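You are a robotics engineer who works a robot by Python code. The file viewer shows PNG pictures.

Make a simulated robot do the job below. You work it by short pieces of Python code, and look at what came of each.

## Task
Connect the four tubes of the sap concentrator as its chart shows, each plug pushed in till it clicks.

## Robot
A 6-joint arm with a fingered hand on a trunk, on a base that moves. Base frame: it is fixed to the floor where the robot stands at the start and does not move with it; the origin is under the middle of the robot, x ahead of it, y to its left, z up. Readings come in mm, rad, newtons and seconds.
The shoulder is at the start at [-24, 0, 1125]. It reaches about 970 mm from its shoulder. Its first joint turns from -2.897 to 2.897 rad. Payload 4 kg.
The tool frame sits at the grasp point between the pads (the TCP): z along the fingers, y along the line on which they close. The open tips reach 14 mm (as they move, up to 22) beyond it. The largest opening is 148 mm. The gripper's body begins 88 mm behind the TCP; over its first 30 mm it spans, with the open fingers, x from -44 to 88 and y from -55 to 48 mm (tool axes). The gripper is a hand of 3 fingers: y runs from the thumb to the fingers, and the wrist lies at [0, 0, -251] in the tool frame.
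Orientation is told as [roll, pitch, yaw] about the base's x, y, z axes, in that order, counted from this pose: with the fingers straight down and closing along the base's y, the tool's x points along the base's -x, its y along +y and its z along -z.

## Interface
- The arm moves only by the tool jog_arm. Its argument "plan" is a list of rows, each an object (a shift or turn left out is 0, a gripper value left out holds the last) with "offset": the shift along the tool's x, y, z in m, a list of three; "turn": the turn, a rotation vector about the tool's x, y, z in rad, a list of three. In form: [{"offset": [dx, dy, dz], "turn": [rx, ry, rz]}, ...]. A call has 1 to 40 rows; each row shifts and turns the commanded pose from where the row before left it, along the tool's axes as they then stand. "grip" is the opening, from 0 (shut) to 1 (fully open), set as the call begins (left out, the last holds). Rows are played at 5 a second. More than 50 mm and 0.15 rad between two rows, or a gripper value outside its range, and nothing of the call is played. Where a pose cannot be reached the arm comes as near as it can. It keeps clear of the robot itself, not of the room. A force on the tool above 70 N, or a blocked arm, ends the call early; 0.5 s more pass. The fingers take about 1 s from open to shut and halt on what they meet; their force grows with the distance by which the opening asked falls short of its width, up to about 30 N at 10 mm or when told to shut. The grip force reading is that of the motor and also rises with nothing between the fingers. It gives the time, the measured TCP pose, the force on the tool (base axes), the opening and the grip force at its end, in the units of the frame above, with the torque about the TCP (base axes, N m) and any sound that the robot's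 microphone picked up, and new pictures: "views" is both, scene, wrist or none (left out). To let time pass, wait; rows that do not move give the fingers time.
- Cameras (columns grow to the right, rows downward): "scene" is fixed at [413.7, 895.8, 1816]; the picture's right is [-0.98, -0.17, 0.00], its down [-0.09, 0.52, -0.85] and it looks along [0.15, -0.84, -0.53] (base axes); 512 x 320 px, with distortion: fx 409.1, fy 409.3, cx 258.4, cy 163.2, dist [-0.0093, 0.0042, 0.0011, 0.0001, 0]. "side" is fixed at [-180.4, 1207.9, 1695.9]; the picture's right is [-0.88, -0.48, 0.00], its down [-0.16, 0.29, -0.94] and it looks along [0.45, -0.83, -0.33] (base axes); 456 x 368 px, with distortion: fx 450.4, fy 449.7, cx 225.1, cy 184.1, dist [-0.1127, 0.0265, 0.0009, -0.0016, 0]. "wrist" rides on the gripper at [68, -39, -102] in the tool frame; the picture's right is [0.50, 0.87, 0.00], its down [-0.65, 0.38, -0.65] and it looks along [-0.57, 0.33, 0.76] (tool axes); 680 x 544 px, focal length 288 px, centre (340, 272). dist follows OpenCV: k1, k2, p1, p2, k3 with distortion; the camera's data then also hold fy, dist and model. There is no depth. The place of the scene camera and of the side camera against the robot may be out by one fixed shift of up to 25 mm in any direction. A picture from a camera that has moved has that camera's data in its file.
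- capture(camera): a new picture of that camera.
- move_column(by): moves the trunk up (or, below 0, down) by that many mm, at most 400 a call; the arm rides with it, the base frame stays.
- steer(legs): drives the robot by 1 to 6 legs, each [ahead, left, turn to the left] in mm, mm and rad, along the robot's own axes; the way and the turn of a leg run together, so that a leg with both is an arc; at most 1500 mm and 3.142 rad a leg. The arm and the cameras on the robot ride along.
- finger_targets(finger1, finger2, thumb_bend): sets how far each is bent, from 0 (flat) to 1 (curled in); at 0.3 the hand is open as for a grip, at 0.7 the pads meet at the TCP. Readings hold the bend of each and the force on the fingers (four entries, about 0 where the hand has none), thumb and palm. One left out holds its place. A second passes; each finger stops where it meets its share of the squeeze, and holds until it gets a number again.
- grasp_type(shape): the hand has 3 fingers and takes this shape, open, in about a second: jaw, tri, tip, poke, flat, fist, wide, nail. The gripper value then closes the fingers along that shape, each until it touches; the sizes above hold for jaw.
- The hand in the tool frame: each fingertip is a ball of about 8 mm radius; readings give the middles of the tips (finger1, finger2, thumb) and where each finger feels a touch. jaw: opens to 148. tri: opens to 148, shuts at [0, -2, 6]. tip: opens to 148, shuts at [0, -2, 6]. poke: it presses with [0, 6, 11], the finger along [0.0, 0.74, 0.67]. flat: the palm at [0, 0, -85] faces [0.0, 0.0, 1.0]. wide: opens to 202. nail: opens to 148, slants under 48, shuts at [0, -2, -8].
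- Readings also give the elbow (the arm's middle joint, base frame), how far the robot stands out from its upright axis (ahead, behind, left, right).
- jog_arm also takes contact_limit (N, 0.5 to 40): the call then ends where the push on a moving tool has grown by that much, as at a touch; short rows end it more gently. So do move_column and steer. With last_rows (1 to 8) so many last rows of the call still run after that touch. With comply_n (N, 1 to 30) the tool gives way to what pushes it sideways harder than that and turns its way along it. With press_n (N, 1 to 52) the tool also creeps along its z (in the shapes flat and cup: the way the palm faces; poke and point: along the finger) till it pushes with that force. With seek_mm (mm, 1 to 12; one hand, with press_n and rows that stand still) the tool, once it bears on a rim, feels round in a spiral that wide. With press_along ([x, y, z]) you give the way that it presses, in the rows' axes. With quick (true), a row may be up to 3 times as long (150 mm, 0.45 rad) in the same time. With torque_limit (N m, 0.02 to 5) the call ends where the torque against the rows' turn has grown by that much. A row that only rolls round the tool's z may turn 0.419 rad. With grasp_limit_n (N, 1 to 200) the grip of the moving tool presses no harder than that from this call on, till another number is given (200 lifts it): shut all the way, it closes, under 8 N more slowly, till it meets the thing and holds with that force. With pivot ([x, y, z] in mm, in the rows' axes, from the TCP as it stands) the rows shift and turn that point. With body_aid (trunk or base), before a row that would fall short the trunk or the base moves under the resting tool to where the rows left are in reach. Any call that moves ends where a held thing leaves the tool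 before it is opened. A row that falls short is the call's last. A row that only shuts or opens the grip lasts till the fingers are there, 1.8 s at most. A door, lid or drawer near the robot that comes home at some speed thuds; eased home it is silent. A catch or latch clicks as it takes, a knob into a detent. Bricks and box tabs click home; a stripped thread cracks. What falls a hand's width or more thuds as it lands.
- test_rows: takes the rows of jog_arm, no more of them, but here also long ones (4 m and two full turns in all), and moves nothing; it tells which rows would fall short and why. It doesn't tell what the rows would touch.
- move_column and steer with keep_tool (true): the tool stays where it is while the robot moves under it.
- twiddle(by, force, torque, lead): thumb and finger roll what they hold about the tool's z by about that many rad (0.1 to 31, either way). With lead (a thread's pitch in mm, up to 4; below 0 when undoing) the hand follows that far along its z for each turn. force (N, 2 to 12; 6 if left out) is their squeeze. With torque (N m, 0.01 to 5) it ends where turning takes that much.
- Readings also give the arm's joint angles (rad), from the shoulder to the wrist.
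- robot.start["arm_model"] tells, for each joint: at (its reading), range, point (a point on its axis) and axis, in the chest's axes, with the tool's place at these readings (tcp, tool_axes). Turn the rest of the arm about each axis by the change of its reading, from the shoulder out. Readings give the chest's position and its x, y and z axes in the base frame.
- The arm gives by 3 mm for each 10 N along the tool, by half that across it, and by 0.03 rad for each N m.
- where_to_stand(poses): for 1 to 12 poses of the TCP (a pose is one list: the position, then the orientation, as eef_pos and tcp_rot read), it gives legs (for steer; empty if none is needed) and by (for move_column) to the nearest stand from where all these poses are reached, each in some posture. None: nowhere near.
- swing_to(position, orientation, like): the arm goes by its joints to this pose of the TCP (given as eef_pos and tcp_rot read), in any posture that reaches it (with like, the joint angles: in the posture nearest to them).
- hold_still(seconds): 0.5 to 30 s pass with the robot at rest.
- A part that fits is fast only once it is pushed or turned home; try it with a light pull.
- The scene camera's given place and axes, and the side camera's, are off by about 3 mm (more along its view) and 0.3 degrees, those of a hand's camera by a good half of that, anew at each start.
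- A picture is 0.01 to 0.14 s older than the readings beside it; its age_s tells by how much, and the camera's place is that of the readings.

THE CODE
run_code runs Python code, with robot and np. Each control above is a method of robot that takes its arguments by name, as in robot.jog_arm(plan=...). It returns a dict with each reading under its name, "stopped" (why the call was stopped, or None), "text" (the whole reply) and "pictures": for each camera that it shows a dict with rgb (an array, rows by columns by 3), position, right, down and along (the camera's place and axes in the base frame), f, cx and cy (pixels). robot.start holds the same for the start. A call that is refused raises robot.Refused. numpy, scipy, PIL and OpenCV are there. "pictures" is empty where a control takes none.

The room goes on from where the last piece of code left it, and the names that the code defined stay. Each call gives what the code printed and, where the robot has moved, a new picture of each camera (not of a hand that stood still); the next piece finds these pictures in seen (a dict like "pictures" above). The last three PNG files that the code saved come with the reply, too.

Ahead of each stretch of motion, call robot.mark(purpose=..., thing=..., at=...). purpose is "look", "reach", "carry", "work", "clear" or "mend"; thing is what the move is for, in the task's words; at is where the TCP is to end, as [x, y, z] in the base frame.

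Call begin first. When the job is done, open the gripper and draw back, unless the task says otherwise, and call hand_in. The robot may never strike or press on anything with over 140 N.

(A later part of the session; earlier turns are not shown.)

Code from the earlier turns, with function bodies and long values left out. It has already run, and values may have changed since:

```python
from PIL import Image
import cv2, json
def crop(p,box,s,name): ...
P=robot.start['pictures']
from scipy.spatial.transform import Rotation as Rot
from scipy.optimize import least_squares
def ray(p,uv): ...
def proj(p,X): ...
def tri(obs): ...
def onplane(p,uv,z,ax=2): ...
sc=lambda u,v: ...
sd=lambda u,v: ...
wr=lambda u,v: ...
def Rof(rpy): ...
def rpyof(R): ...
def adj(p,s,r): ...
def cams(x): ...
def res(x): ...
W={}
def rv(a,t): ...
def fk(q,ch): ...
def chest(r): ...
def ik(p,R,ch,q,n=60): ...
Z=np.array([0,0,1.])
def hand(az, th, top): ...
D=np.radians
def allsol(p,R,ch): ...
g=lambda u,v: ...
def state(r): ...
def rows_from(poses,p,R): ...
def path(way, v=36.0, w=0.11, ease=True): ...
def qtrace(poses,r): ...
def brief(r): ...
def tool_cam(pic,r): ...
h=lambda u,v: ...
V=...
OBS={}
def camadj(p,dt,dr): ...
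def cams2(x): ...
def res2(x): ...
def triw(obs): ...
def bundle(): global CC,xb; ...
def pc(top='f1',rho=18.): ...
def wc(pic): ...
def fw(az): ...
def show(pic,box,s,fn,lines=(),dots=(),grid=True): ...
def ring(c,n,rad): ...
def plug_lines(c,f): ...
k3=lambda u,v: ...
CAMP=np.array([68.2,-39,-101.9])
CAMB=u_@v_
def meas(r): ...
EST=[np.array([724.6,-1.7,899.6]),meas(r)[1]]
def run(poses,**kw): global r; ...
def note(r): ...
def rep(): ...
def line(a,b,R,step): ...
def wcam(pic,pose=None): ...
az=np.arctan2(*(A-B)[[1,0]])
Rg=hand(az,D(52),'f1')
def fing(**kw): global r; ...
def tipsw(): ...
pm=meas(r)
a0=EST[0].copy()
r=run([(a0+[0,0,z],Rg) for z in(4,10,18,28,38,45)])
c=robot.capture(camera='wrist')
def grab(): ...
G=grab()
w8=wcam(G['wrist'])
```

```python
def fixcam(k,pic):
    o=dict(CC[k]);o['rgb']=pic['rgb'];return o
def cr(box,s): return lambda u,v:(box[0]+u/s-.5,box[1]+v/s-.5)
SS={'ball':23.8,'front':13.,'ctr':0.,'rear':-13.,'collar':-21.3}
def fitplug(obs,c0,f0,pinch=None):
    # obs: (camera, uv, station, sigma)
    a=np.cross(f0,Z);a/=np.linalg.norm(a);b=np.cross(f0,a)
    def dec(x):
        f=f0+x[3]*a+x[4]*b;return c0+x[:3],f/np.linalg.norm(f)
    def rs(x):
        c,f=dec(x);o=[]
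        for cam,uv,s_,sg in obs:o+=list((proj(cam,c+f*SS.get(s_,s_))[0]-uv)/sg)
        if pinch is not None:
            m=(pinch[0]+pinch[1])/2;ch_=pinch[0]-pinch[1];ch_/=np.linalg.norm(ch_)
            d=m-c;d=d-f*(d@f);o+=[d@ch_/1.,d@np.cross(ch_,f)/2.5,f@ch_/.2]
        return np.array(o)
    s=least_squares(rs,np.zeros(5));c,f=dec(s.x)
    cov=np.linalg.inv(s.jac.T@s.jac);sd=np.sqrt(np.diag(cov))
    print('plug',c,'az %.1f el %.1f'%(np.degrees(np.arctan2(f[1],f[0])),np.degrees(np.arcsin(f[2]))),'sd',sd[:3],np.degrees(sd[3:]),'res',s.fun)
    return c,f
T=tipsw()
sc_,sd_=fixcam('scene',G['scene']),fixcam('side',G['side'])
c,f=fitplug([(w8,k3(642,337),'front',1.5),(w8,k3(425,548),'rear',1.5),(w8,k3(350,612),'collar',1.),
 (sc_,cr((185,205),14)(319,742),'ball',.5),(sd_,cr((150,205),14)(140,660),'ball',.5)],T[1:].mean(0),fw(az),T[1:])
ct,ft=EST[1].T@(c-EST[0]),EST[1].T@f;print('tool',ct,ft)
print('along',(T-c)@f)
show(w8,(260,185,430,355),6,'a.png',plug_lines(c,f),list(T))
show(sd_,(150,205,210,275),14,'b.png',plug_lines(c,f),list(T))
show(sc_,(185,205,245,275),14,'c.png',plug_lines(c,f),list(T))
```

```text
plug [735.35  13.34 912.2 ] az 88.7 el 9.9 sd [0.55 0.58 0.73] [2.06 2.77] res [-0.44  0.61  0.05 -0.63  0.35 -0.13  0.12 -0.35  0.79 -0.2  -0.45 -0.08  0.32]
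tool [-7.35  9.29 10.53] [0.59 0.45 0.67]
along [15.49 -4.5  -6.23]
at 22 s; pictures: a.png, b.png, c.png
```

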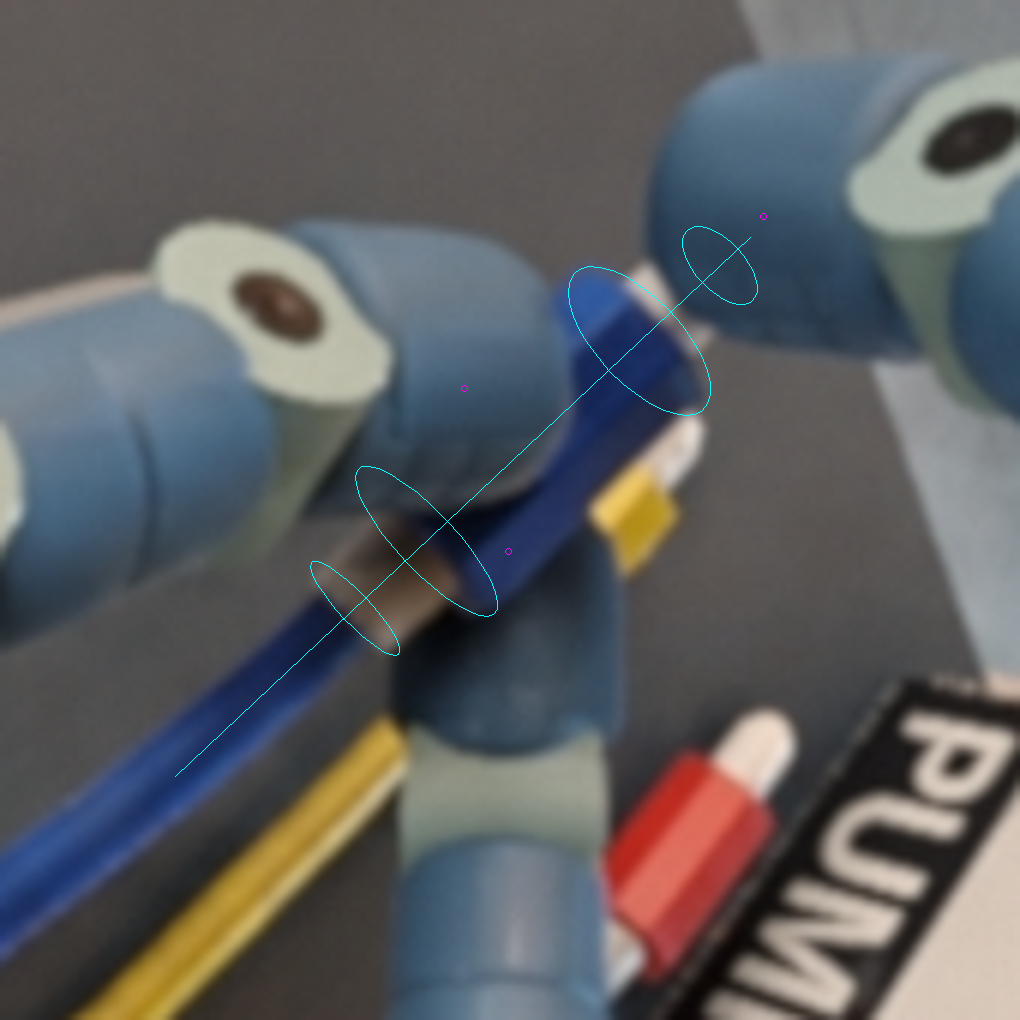

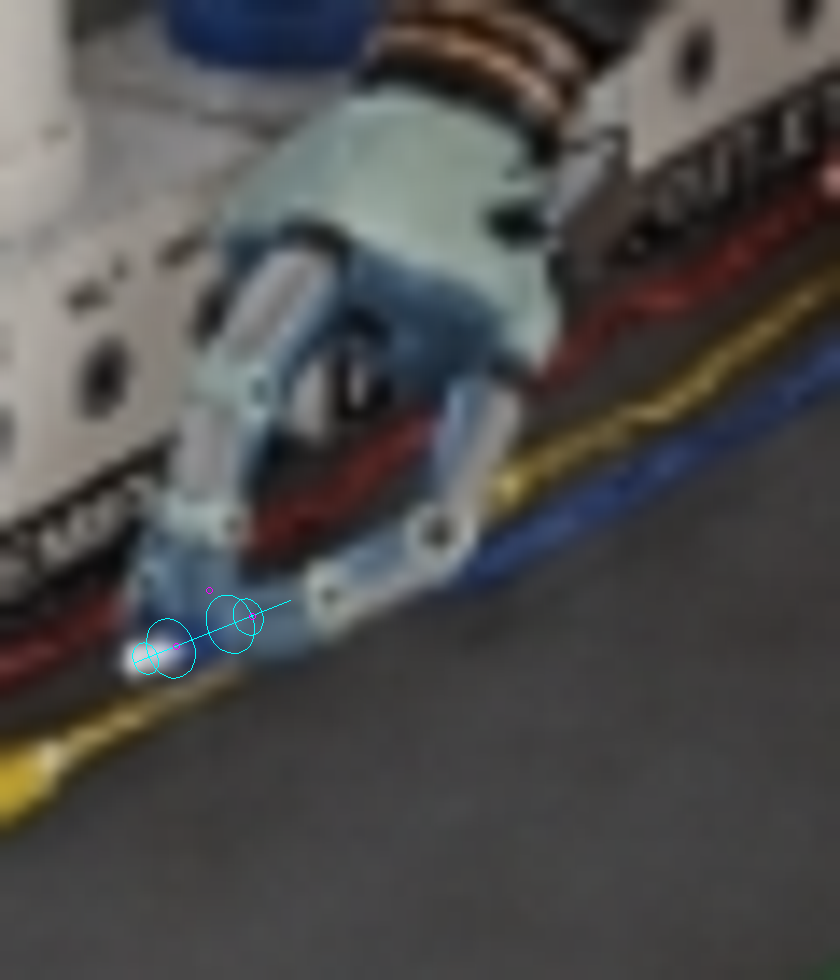

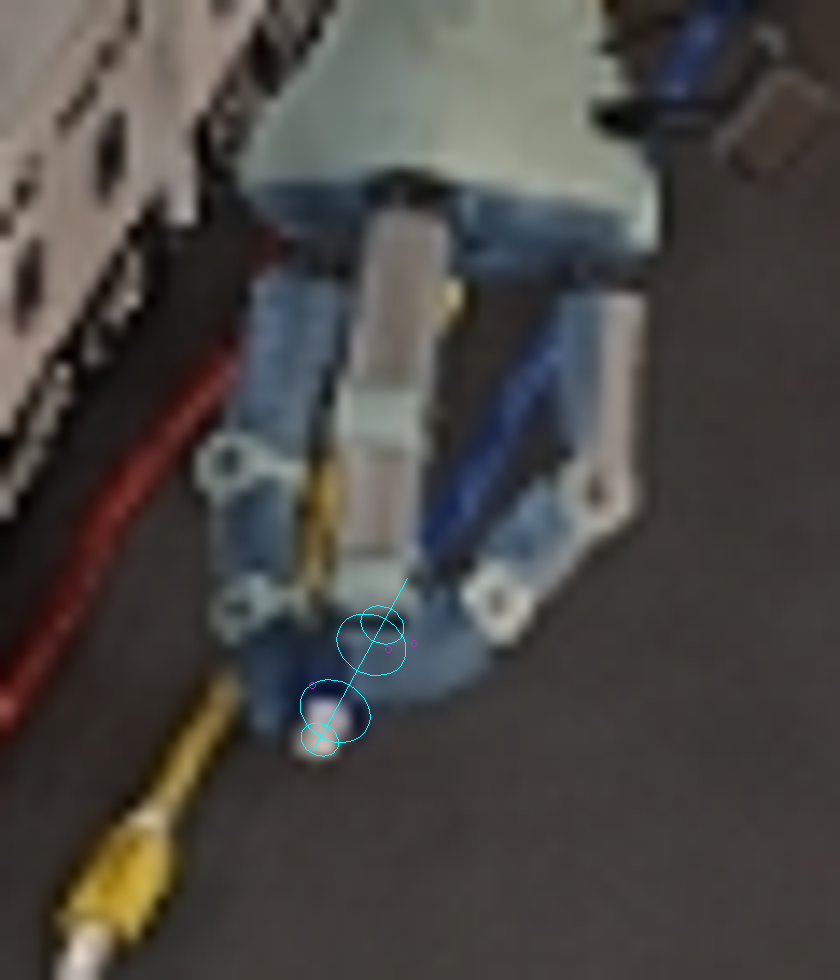

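```python
AZ=D(-4.5);N=fw(AZ);Lf=np.cross(Z,N);ZT=859.6
DIRS=[np.array([.866,.5,0]),np.array([-.866,.5,0]),np.array([0,-1.,0])]
def spheres(tips):
    S=[]
    for nm,t,d in zip(('f1','f2','th'),np.array(tips,float),DIRS):
        rho=t@d;lat=t*[1,1,0]-rho*d
        dip=d*(rho+12)+lat*.85+[0,0,t[2]-15];pip=d*(55+(rho-25)*(.45 if rho<25 else .23))+lat*.55+[0,0,-38];root=d*40+[0,0,-85]
        S+=[(nm+'tip',t,9),(nm+'dip',dip,10),(nm+'mid',(dip+pip)/2,10),(nm+'pip',pip,11),(nm+'prox',(pip+root)/2,11),(nm+'root',root,13),(nm+'palm',d*34+[0,0,-102],17)]
    S+=[('palm',np.array([0,0,-122.]),38),('neck',np.array([0,0,-160.]),34),('neck2',np.array([0,0,-200.]),40),('wrist',np.array([0,0,-251.]),55),('cam',np.array([72,-41,-108.]),21)]
    return S
PLUGGED=[]
def obst(X):
    # signed distances of point X to the surroundings
    s=(X-W['mwat'])@N;l=(X-W['mwat'])@Lf;o={'table':X[2]-ZT if s>-365 else 999,'wall':X[1]+507 if X[0]>585 else np.hypot(585-X[0],max(0,X[1]+507)),'board':108-s}
    a=np.array([-s,X[2]-965,l-228]);o['box']=np.linalg.norm(np.maximum(a,0))+min(a.max(),0)
    for nm,cy,rad,top in(('black',[908,40],39,1056),('white',[896,-98],42,1200),('blue',[884,-253],42,1120),('valve',[868,-440],14,1012)):
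        a=np.array([np.linalg.norm(X[:2]-cy)-rad,X[2]-top]);o[nm]=np.linalg.norm(np.maximum(a,0))+min(a.max(),0)
    for k in PLUGGED:
        t=np.clip(-(X-W[k])@N,0,45);o['plug '+k]=np.linalg.norm(X-(W[k]-N*t))-8
    return o
def clear(poses,tips,n=5):
    best={}
    for p,R in poses:
        for nm,c,rad in spheres(tips):
            for k,d in obst(p+R@c).items():
                if d-rad<best.get(k,(999,))[0]:best[k]=(round(float(d-rad),1),nm)
    return sorted(best.items(),key=lambda a:a[1][0])[:n]
def Rins(ft,roll,f=None):
    # tool orientation that lays the plug along f; roll>0 puts the hand's body to the right
    f=N if f is None else f
    u=-np.array([0,0,1.]);u=u-ft*(u@ft);u/=np.linalg.norm(u)
    up=Z-f*(Z@f);up/=np.linalg.norm(up);up=rv(f,roll)@up
    return np.stack([f,up,np.cross(f,up)],1)@np.stack([ft,u,np.cross(ft,u)],1).T
tp=np.array(r['fingertips']);tp[0]=[8.7,5,5]
for roll in(0,15,25,35):
    Ri=Rins(ft,D(roll));pi_=W['mwat']-N*13-Ri@ct
    print(roll,allsol(pi_,Ri,state(r)[3]),clear([(pi_,Ri)],tp))
print('present roll',[ (x,np.degrees(Rot.from_matrix(Rins(ft,D(x),f).T@EST[1]).magnitude()).round()) for x in(-10,-5,0,5,10)])
```

```text
0 [array([-0.13,  0.7 ,  1.6 , -1.62,  0.15,  2.68]), array([-0.13,  0.7 ,  1.6 ,  1.52, -0.15, -0.46])] [('box', (0.2, 'f1mid')), ('white', (14.3, 'f1pip')), ('table', (45.0, 'f2tip')), ('blue', (63.5, 'f2dip')), ('black', (95.7, 'cam'))]
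15 [array([-0.04,  0.69,  1.63,  2.14,  0.13, -0.97]), array([-0.04,  0.69,  1.63, -1.  , -0.13,  2.17])] [('box', (0.2, 'f1tip')), ('white', (20.2, 'f1tip')), ('table', (42.1, 'f2tip')), ('blue', (63.4, 'f2dip')), ('board', (106.6, 'f1pip'))]
25 [array([ 0.02,  0.7 ,  1.64,  1.98,  0.31, -0.74]), array([ 0.02,  0.7 ,  1.64, -1.16, -0.31,  2.4 ])] [('box', (0.2, 'f1tip')), ('white', (21.7, 'f1tip')), ('table', (40.4, 'f2tip')), ('blue', (56.7, 'f1pip')), ('board', (106.6, 'f1pip'))]
35 [array([ 0.08,  0.73,  1.64,  1.96,  0.49, -0.64]), array([ 0.08,  0.73,  1.64, -1.18, -0.49,  2.5 ])] [('box', (0.2, 'f1tip')), ('white', (23.4, 'f1tip')), ('table', (38.2, 'f2dip')), ('blue', (46.9, 'f1pip')), ('board', (106.6, 'f1pip'))]
present roll [(-10, np.float64(16.0)), (-5, np.float64(11.0)), (0, np.float64(6.0)), (5, np.float64(1.0)), (10, np.float64(4.0))]
at 22 s; pictures: none, as the robot has not moved
```

```python
def slerp(Ra,Rb,t): return Ra@Rot.from_rotvec(Rot.from_matrix(Ra.T@Rb).as_rotvec()*t).as_matrix()
Ri=Rins(ft,D(27));pre=W['mwat']-N*44-Ri@ct
Rm_=slerp(EST[1],Ri,.5)
ps=path([tuple(EST),(np.array([745,-75,922.])-Rm_@ct,Rm_),(pre,Ri)],v=22,w=.1)
qq=qtrace(ps,r);print(len(ps),qq[::3],qq[-1],clear(ps,tp))
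t=robot.test_rows(plan=rows_from(ps,*EST));print(t['text'])
if 'every row' in t['text']:
    fing(finger1=.69);rep()
    r=run(ps);rep()
    G=grab();w8=wcam(G['wrist']);T=tipsw();c,f=EST[0]+EST[1]@ct,EST[1]@ft
    show(w8,(290,160,460,330),6,'a.png',plug_lines(c,f)+[ring(W['mwat'],N,11.5),ring(W['mwat'],N,4)],list(T))
```

```text
19 [[ 0.01  0.93  1.23  1.02  1.2  -1.15  0.  ]
 [ 0.06  0.84  1.43  1.17  1.07 -1.13  0.  ]
 [ 0.1   0.76  1.61  1.36  0.94 -1.1   0.  ]
 [ 0.11  0.7   1.74  1.57  0.81 -1.08  0.  ]
 [ 0.1   0.66  1.81  1.79  0.68 -1.03  0.  ]
 [ 0.06  0.64  1.81  2.    0.51 -0.95  0.  ]
 [ 0.03  0.65  1.77  2.14  0.38 -0.9   0.  ]] [ 0.03  0.65  1.77  2.14  0.38 -0.9   0.  ] [('box', (31.2, 'f1mid')), ('table', (37.7, 'f2tip')), ('white', (48.6, 'f1tip')), ('blue', (62.9, 'wrist')), ('black', (106.9, 'f2pip'))]
every row is in reach
fingertips at the last pose, as now bent (base frame): [[813.0, -137.0, 942.0], [793.0, -150.0, 909.0], [793.0, -132.0, 930.0]]
{'stopped': None, 'eef_pos': [723.8, 5.3, 919.5], 'tcp_rot': [0.573, 0.756, -0.737], 'wrist_force': [0.0, -0.5, -0.9], 'moment': [-0.04, 0.02, 0.01], 'finger_gap': 0.0, 'grip_force': 12.7, 'bend': [0.67, 0.6, 0.73], 'finger forces': [0.1, 11.9, 0.0, 0.1, 13.2, 0.0], 'fingertips': [[11.1, 6.4, 7.0], [-20.3, 14.3, 10.5], [-0.1, 0.5, 0.2]], 'joint angles': [0.003, 0.946, 0.0, 1.201, 1.0, 1.215, -1.154]}
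['mean force: [-0.53, 0.2, -0.32]', 'touch: [-, [-16.3, 10.8, 8.2], [-3.8, 1.8, 4.9]]']
EST [724.22   5.22 920.04] meas [724.02   6.01 919.11]
{'stopped': None, 'eef_pos': [792.2, -133.8, 930.8], 'tcp_rot': [0.006, 0.846, -2.748], 'wrist_force': [-1.3, -0.1, -0.1], 'moment': [0.02, -0.02, 0.0], 'finger_gap': 0.0, 'grip_force': 12.5, 'bend': [0.67, 0.6, 0.73], 'finger forces': [0.0, 11.9, 0.0, 0.0, 13.6, 0.0], 'fingertips': [[11.1, 6.4, 7.0], [-20.3, 14.3, 10.5], [-0.1, 0.5, 0.2]], 'joint angles': [0.028, 0.651, 0.0, 1.773, 2.169, 0.375, -0.918]}
['touch: [-, [-15.5, 10.4, 8.2], [-2.5, 3.3, 4.2]]']
EST [ 792.58 -133.67  930.48] meas [ 792.23 -133.39  930.28]
at 27 s; pictures: scene, wrist, side, a.png
```

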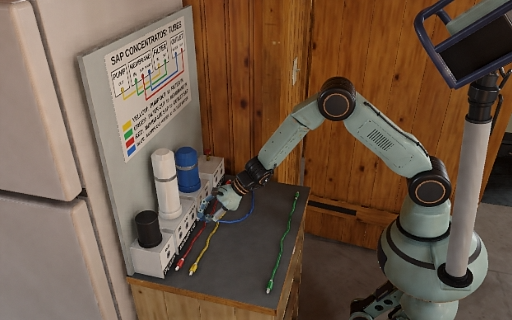

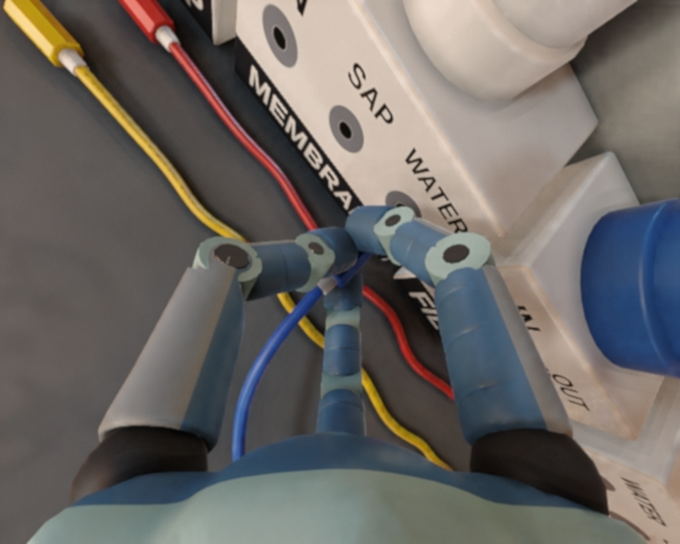

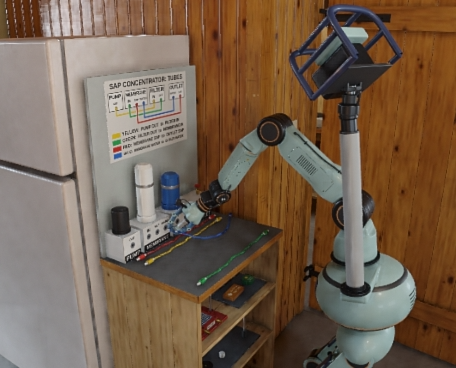

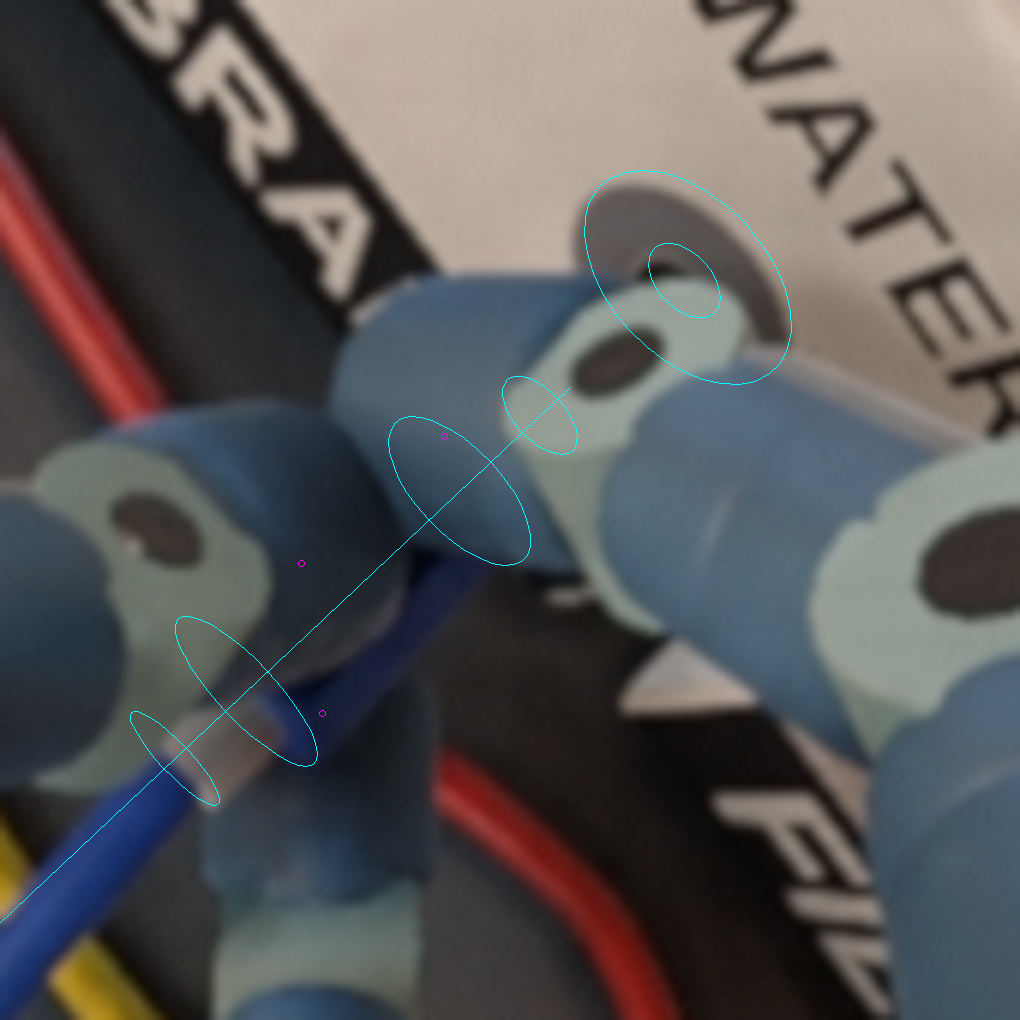

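```python
def nomcam(pic,pose=None):
    p,R=pose or EST
    q=dict(pic);q['position']=p+R@CAMP;q['right'],q['down'],q['along']=(R@CAMB).T;return q
def rect(cam,c,half=20,s=8):
    t=(np.arange(2*half*s)+.5)/s-half;A,B=np.meshgrid(t,t)
    X=c-Lf*A.reshape(-1,1)-Z*B.reshape(-1,1);uv=proj(cam,X).astype(np.float32).reshape(len(t),len(t),2)
    return cv2.remap(cam['rgb'],uv[...,0],uv[...,1],cv2.INTER_CUBIC)
def findsock(cam,c,half=20,s=8):
    im=rect(cam,c,half,s).astype(float);gr=im.mean(2);n=2*half*s;ptsE=[]
    white=np.percentile(gr,85)
    for a in np.linspace(0,2*np.pi,72,endpoint=False):
        rr=np.arange(7,16.5,.125);x=n/2-.5+rr*s*np.cos(a);y=n/2-.5+rr*s*np.sin(a)
        v=cv2.remap(im.astype(np.float32),x[None].astype(np.float32),y[None].astype(np.float32),cv2.INTER_LINEAR)[0]
        g_=v.mean(1);d=np.gradient(cv2.GaussianBlur(g_[None],(0,0),2)[0]);i=int(d.argmax())
        if i<8 or i>len(rr)-9:continue
        inn,out=v[i-8],v[i+8]
        if out.mean()<1.2*inn.mean() or out.mean()<.7*white or np.ptp(inn)>.22*inn.mean() or out[0]<out[2]*.95 or inn[2]>inn[0]*1.12:continue
        ptsE.append([rr[i]*np.cos(a),rr[i]*np.sin(a)])
    E=np.array(ptsE)
    if len(E)<10:return None,im.astype(np.uint8),None
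    sol=least_squares(lambda x:np.r_[np.linalg.norm(E-x[:2],axis=1)-x[2],(x[2]-11.3)*1.],[0,0,11.3],loss='cauchy',f_scale=.2)
    o=np.ascontiguousarray(im.astype(np.uint8))
    for e in E:cv2.circle(o,tuple(map(int,e*s+n/2)),1,(255,0,0),-1)
    cv2.circle(o,tuple(map(int,sol.x[:2]*s+n/2)),int(sol.x[2]*s),(0,255,255),1)
    return c-Lf*sol.x[0]-Z*sol.x[1],o,(len(E),sol.x.round(2),np.median(np.abs(sol.fun)).round(2))
ims=[]
V['w8']=(nomcam(G['wrist']),'wrist')
for k in('min','msap','mwat'):
    X,o,i=findsock(w8,W[k]);print(k,X,i);ims.append(o)
    if X is not None:OBS[k].append(('w8',tuple(proj(w8,X)[0])))
Image.fromarray(np.hstack(ims)).save('a.png')
sc_,sd_=fixcam('scene',G['scene']),fixcam('side',G['side'])
show(sd_,(155,195,205,245),18,'b.png',plug_lines(c,f)+[ring(W['mwat'],N,11.5)],list(T))
show(sc_,(180,190,230,240),18,'c.png',plug_lines(c,f)+[ring(W['mwat'],N,11.5)],list(T))
```

```text
min [850.56 -43.9  916.34] (72, array([-0.03,  2.61, 12.11]), np.float64(0.07))
msap [846.67 -94.88 916.01] (72, array([-0.04,  1.91, 12.15]), np.float64(0.07))
mwat [ 842.82 -145.99  915.55] (45, array([ 1.3 ,  2.55, 12.14]), np.float64(0.05))
at 27 s; pictures: a.png, b.png, c.png
```

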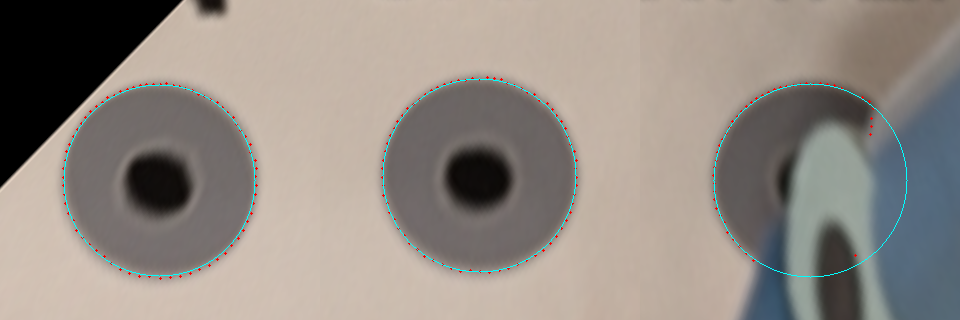

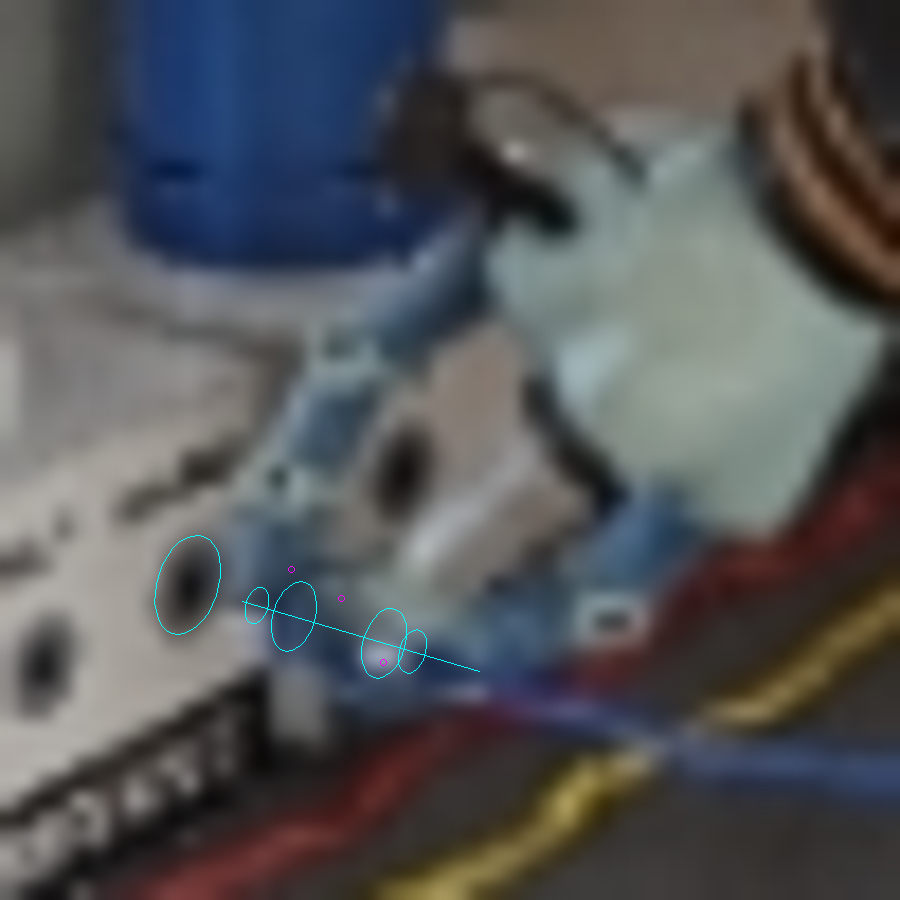

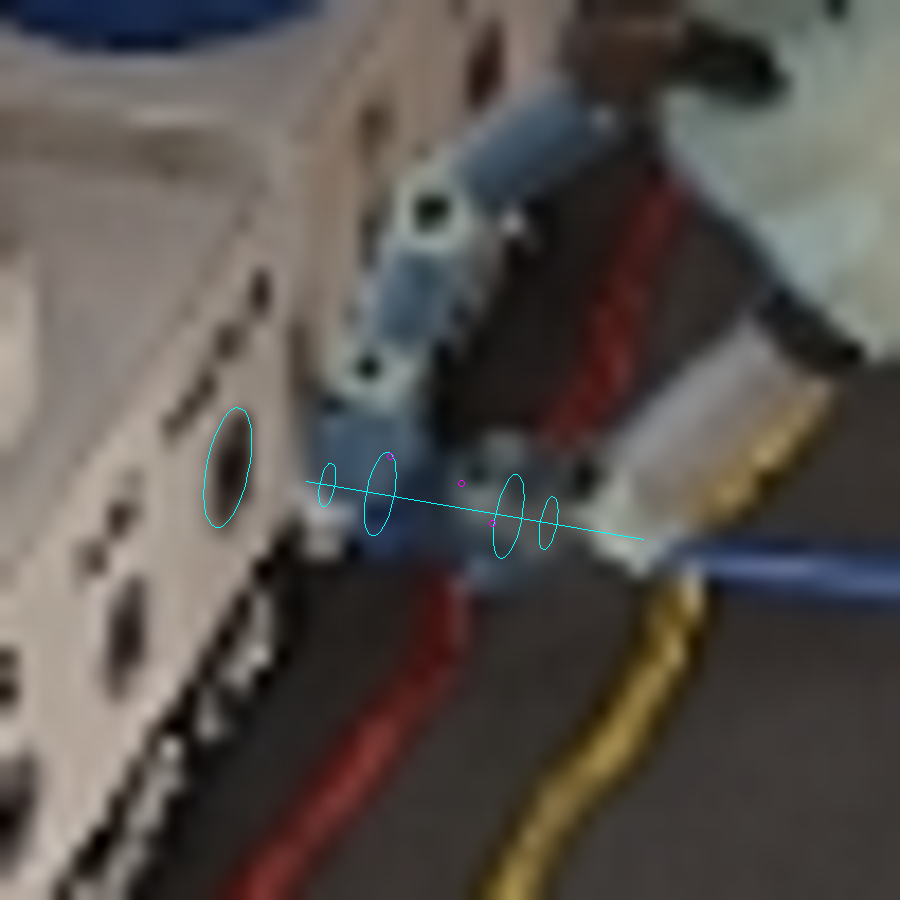

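```python
bundle()
def avg(k,n=6):
    ps_=[robot.capture(camera=k)['pictures'][k] for _ in range(n)]
    o=dict(ps_[-1]);o['rgb']=np.mean([p['rgb'] for p in ps_],0).round().astype(np.uint8);print(k,np.abs(ps_[0]['rgb'].astype(int)-ps_[-1]['rgb']).mean());return o
sA,dA,wA=avg('scene'),avg('side'),avg('wrist')
def cc(p,box,s):
    im=Image.fromarray(p['rgb']).crop(box);return np.array(im.resize((im.width*s,im.height*s),Image.BICUBIC))
Image.fromarray(np.hstack([cc(P['scene'],(188,203,218,233),20),cc(sA,(188,203,218,233),20)])).save('a.png')
Image.fromarray(np.hstack([cc(P['side'],(160,213,190,243),20),cc(dA,(160,213,190,243),20)])).save('b.png')
x=cc(wA,(300,230,400,310),12).astype(float);Image.fromarray((255*(np.clip(x/170,0,1))**.6).astype(np.uint8)).save('c.png')
```

```text
shift [ 7.4   1.64 -6.16] mount [-1.08  0.46 -0.15 -2.37  2.85  0.67] views [[ 0.35  0.05  0.19  0.15  1.31 -0.54]
 [-0.02  0.17 -0.13 -1.11  0.11  0.26]
 [-1.16 -0.32 -0.    0.18 -1.25  0.34]
 [ 0.47  0.38  0.12 -0.04  0.47  0.01]
 [ 0.18 -0.19 -0.2   0.23  0.08  0.1 ]] cost 18.009396647844838 215
pump [856.54  45.82 919.14] [0.28 0.43 0.19]
min [849.47 -43.99 919.01] [0.3  0.15 0.4  0.47 0.21 0.18 0.12]
msap [845.96 -94.26 918.13] [0.31 0.15 0.47 0.22 0.12]
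mwat [ 841.91 -144.71  918.06] [0.3  0.12 0.28 0.18 0.02]
fin [ 835.3  -221.78  918.27] [0.33 0.36 0.04 0.04]
fout [ 831.   -278.5   918.28] [0.39 0.2  0.27 0.12]
owat [ 822.57 -379.96  918.7 ] [0.21 0.08 0.33 0.15]
osap [ 818.62 -440.09  917.63] [0.1  0.12 0.24 0.18]
gL [538.67  67.59 869.68] [0.32 0.31 0.13]
gR [ 505.95 -395.94  867.1 ] [0.44 0.57 0.32 0.27]
bL [723.11  10.95 869.15] [0.4  0.25 0.3  0.49 0.19 0.16]
bR [ 710.92 -456.1   864.42] [0.17 0.22 0.26 0.13]
yL [782.58  41.15 867.75] [0.39 0.1  0.25 0.19 0.07]
yR [ 751.15 -422.65  865.75] [0.07 0.04 0.23 0.16]
rL [830.93  29.6  867.63] [0.14 0.3  0.47 0.2  0.45 0.48]
rR [ 791.   -432.72  866.14] [0.19 0.07 0.27 0.11]
btip [724.14  34.05 868.15] [0.2  0.18]
rtip [835.72  55.69 865.61] [0.09 0.06]
scene 0.8000244140625
side 0.8159483854563946
wrist 16.72326178633218
at 27 s; pictures: a.png, b.png, c.png
```

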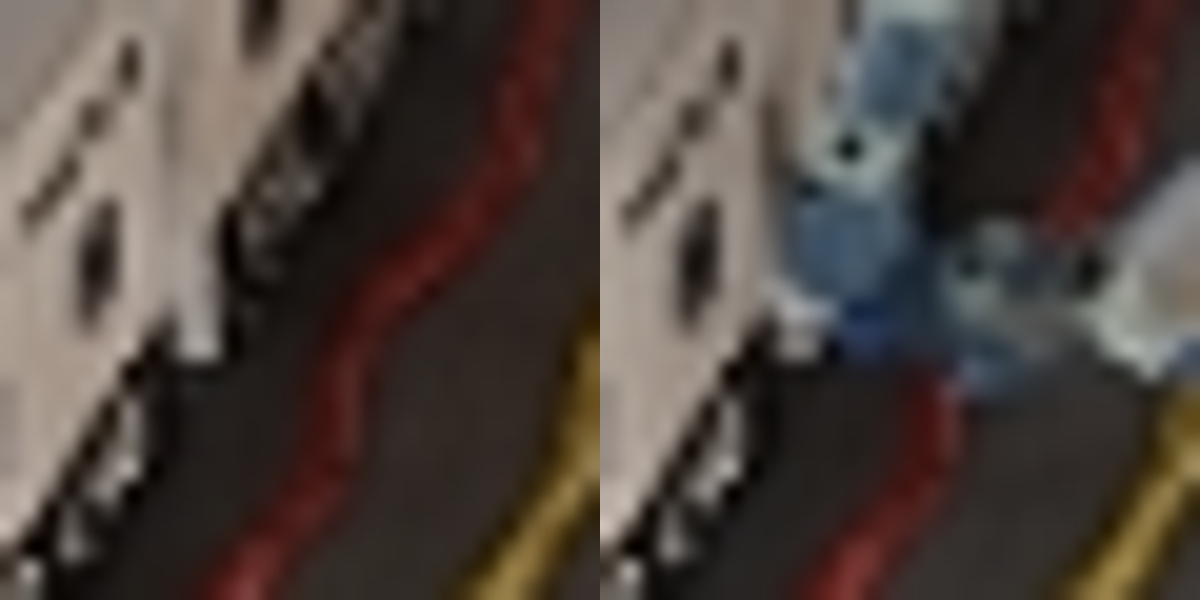

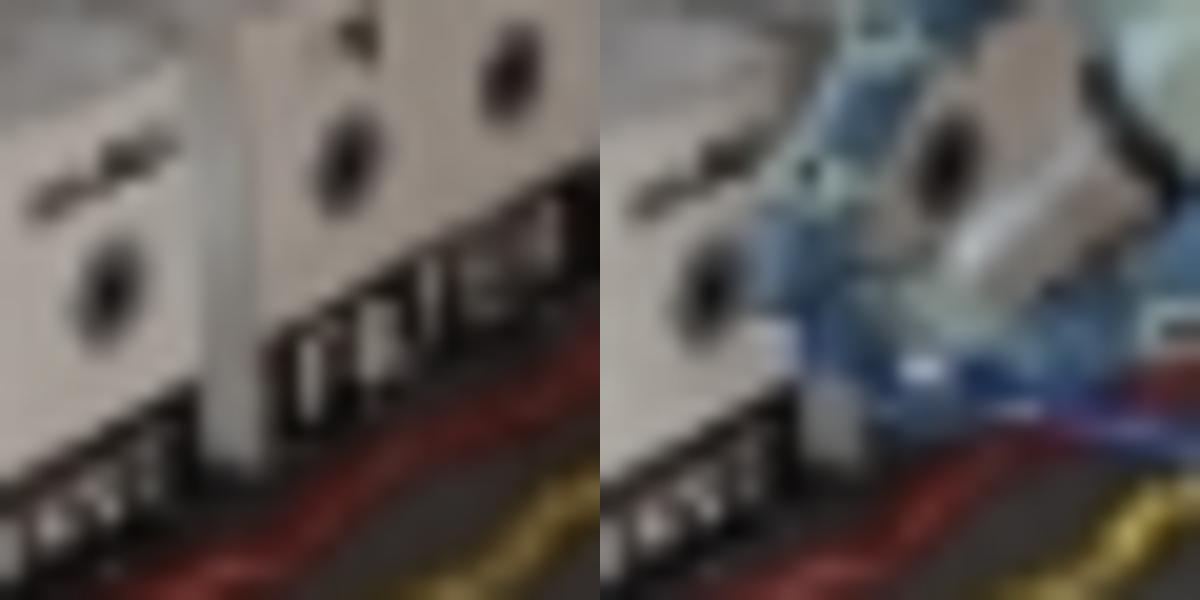

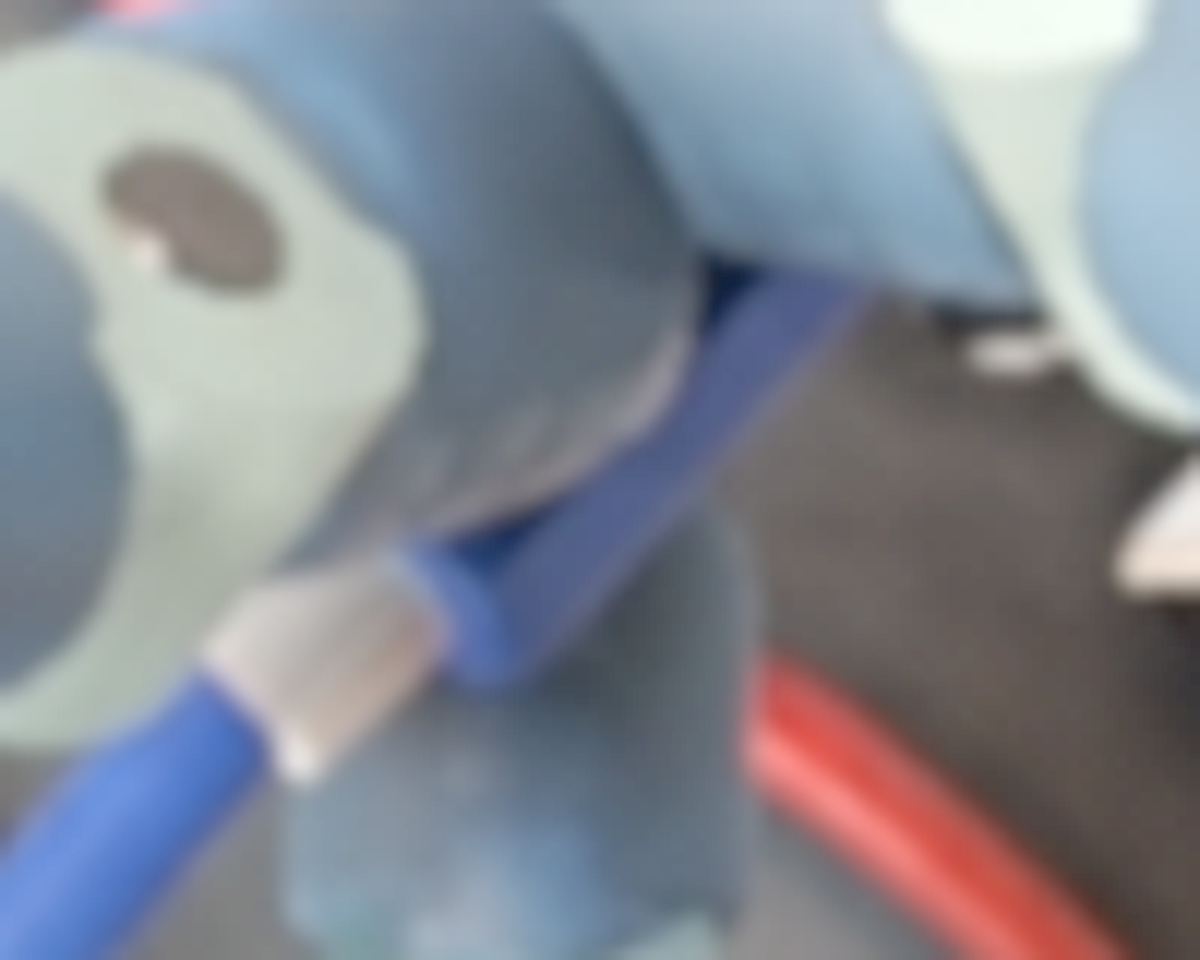

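```python
def fitplug(obs,c0,f0,pinch=None,edges=(),prior=None):
    a=np.cross(f0,Z);a/=np.linalg.norm(a);b=np.cross(f0,a)
    def dec(x):
        f=f0+x[3]*a+x[4]*b;return c0+x[:3],f/np.linalg.norm(f)
    def rs(x):
        c,f=dec(x);o=[]
        for cam,uv,s_,sg in obs:o+=list((proj(cam,c+f*SS.get(s_,s_))[0]-uv)/sg)
        for cam,uv,rad,sg in edges:
            oo,d=ray(cam,uv);n=np.cross(d,f);o.append((abs((c-oo)@n)/np.linalg.norm(n)-rad-x[5])/sg)
        o.append(x[5]/.4)
        if pinch is not None:
            m=(pinch[0]+pinch[1])/2;ch_=pinch[0]-pinch[1];ch_/=np.linalg.norm(ch_)
            d=m-c;d=d-f*(d@f);o+=[d@ch_/1.,d@np.cross(ch_,f)/2.,f@ch_/.2]
        if prior:o+=list(x[:3]/prior[0])+list(x[3:5]/prior[1])
        return np.array(o)
    s=least_squares(rs,np.zeros(6));c,f=dec(s.x)
    sd=np.sqrt(np.diag(np.linalg.inv(s.jac.T@s.jac)))
    print('plug',c,'az %.1f el %.1f'%(np.degrees(np.arctan2(f[1],f[0])),np.degrees(np.arcsin(f[2]))),'sd',sd[:3],np.degrees(sd[3:5]),'res',s.fun)
    return c,f
w8=wcam(wA);sc_,sd_=fixcam('scene',sA),fixcam('side',dA);kk=cr((300,230),12)
c,f=fitplug([(w8,kk(250,722),'collar',1.),(sc_,(197.1,217.55),'ball',.5),(sc_,(199.75,218.5),'front',.7),(sd_,(168.25,229.25),'ball',.7)],c,f,T[1:],
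   edges=[(w8,kk(520,670),7.8,.2),(w8,kk(875,290),7.8,.2)])
def rel(c,f,k):
    d=c+f*28-W[k];print('tip: depth %.1f left %.1f up %.1f | yaw %.1f pitch %.1f'%(d@N,d@Lf,d[2],np.degrees(np.arcsin(f@Lf)),np.degrees(np.arcsin(f[2]))))
rel(c,f,'mwat')
show(w8,(290,200,420,330),7,'a.png',plug_lines(c,f),list(T))
```

```text
plug [ 798.65 -140.66  917.07] az -2.6 el -4.9 sd [0.6  0.41 0.93] [1.2  3.45] res [-0.86 -1.37  0.75 -0.46  0.97 -1.35  0.38 -0.52 -0.99  0.53 -0.93 -0.73  0.82  0.48]
tip: depth -15.6 left 1.6 up -3.4 | yaw 1.9 pitch -4.9
at 27 s; pictures: a.png
```

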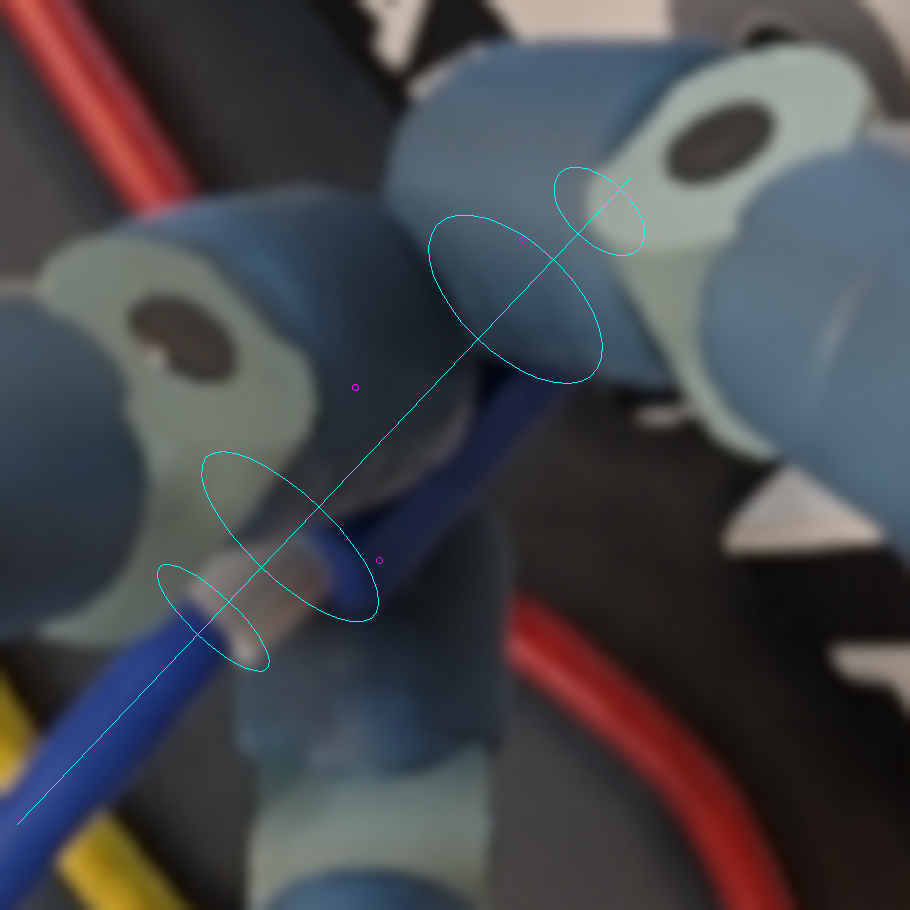

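```python
ct,ft=EST[1].T@(c-EST[0]),EST[1].T@f
def align(f_from,R):
    v=np.cross(f_from,N);return Rot.from_rotvec(v/np.linalg.norm(v)*np.arcsin(np.linalg.norm(v))).as_matrix()@R
Ri=align(f,EST[1])
def at(k,depth,off=(0,0)): return W[k]+N*(depth-28)+Lf*off[0]+Z*off[1]-Ri@ct
print(clear([(at('mwat',15),Ri)],r['fingertips']))
robot.mark(purpose="work",thing="blue plug into MEMBRANE WATER",at=list(map(float,at('mwat',15))))
ps=path([tuple(EST),(at('mwat',-6),Ri)],v=4,w=.04,ease=False)+line(at('mwat',-6),at('mwat',14),Ri,1.5)
r=run(ps,contact_limit=5);rep()
def where(k):
    pm=meas(r);rel(pm[0]+pm[1]@ct,pm[1]@ft,k);F=np.array(r['wrist_force']);print('force along %.1f left %.1f up %.1f'%(F@N,F@Lf,F[2]))
where('mwat')
```

```text
[('box', (-2.3, 'f1tip')), ('white', (21.3, 'f1tip')), ('table', (40.2, 'f2dip')), ('blue', (57.6, 'f1pip')), ('board', (105.7, 'f1tip'))]
{'stopped': "stopped in row 17: the force on the tool changed by as much as was asked; the commanded pose now lies on the row's line, as far along as the tool got", 'eef_pos': [817.1, -136.1, 932.4], 'tcp_rot': [0.063, 0.915, -2.734], 'wrist_force': [-1.2, 0.7, -0.2], 'moment': [0.01, 0.02, 0.04], 'finger_gap': 0.0, 'grip_force': 13.8, 'bend': [0.67, 0.6, 0.73], 'finger forces': [0.0, 12.6, 0.1, 0.1, 13.8, 0.1], 'fingertips': [[11.1, 6.4, 7.0], [-21.8, 12.1, 10.0], [-0.1, 0.5, 0.2]], 'joint angles': [0.021, 0.691, 0.0, 1.735, 2.384, 0.408, -1.119]}
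['touch: [-, [-16.8, 9.0, 7.2], [-3.3, 1.8, 4.8]]', "stopped in row 17: the force on the tool changed by as much as was asked; the commanded pose now lies on the row's line, as far along as the tool got"]
EST [ 816.34 -136.07  931.82] meas [ 816.34 -136.07  931.82]
tip: depth 9.2 left -0.1 up 0.7 | yaw 0.0 pitch -0.3
force along -1.3 left 0.6 up -0.2
at 31 s; pictures: scene, wrist, side
```

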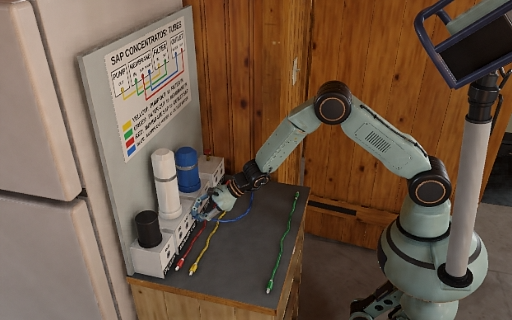

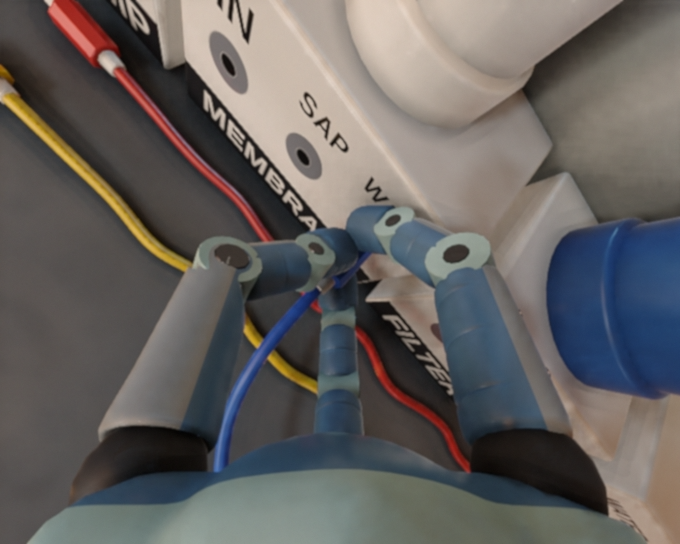

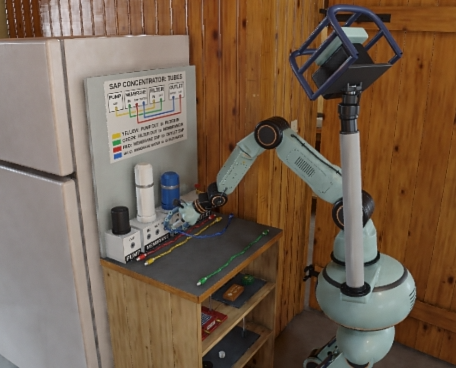

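```python
a0=EST[0].copy();Ra=EST[1]
r=run(line(a0,a0+N*10,Ra,1.25)+[(a0+N*10,Ra)]*2,contact_limit=22);rep();where('mwat')
G=grab();w8=wcam(G['wrist'],meas(r))
crop(G['wrist'],(290,190,420,320),7,'a.png');crop(G['scene'],(180,190,230,240),18,'b.png')
```

```text
{'stopped': None, 'eef_pos': [818.8, -136.1, 932.6], 'tcp_rot': [0.064, 0.918, -2.733], 'wrist_force': [-14.4, 3.0, 1.0], 'moment': [-0.05, -0.01, -0.05], 'finger_gap': 0.0, 'grip_force': 18.4, 'bend': [0.69, 0.6, 0.72], 'finger forces': [4.3, 12.3, 0.0, 0.1, 18.9, 0.0], 'fingertips': [[8.5, 4.6, 5.5], [-22.5, 9.7, 9.9], [-0.1, 0.5, 0.2]], 'joint angles': [0.021, 0.702, 0.0, 1.714, 2.368, 0.401, -1.101]}
['mean force: [-15.2, 2.94, 0.84]', 'touch: [[27.4, 17.7, -1.6], [-18.6, 7.1, 7.8], [-2.1, 1.4, 4.7]]']
EST [ 819.05 -136.    932.22] meas [ 819.05 -136.    932.22]
tip: depth 12.0 left 0.2 up 1.2 | yaw 0.0 pitch -0.2
force along -14.6 left 1.9 up 1.0
at 33 s; pictures: scene, wrist, side, a.png, b.png
```

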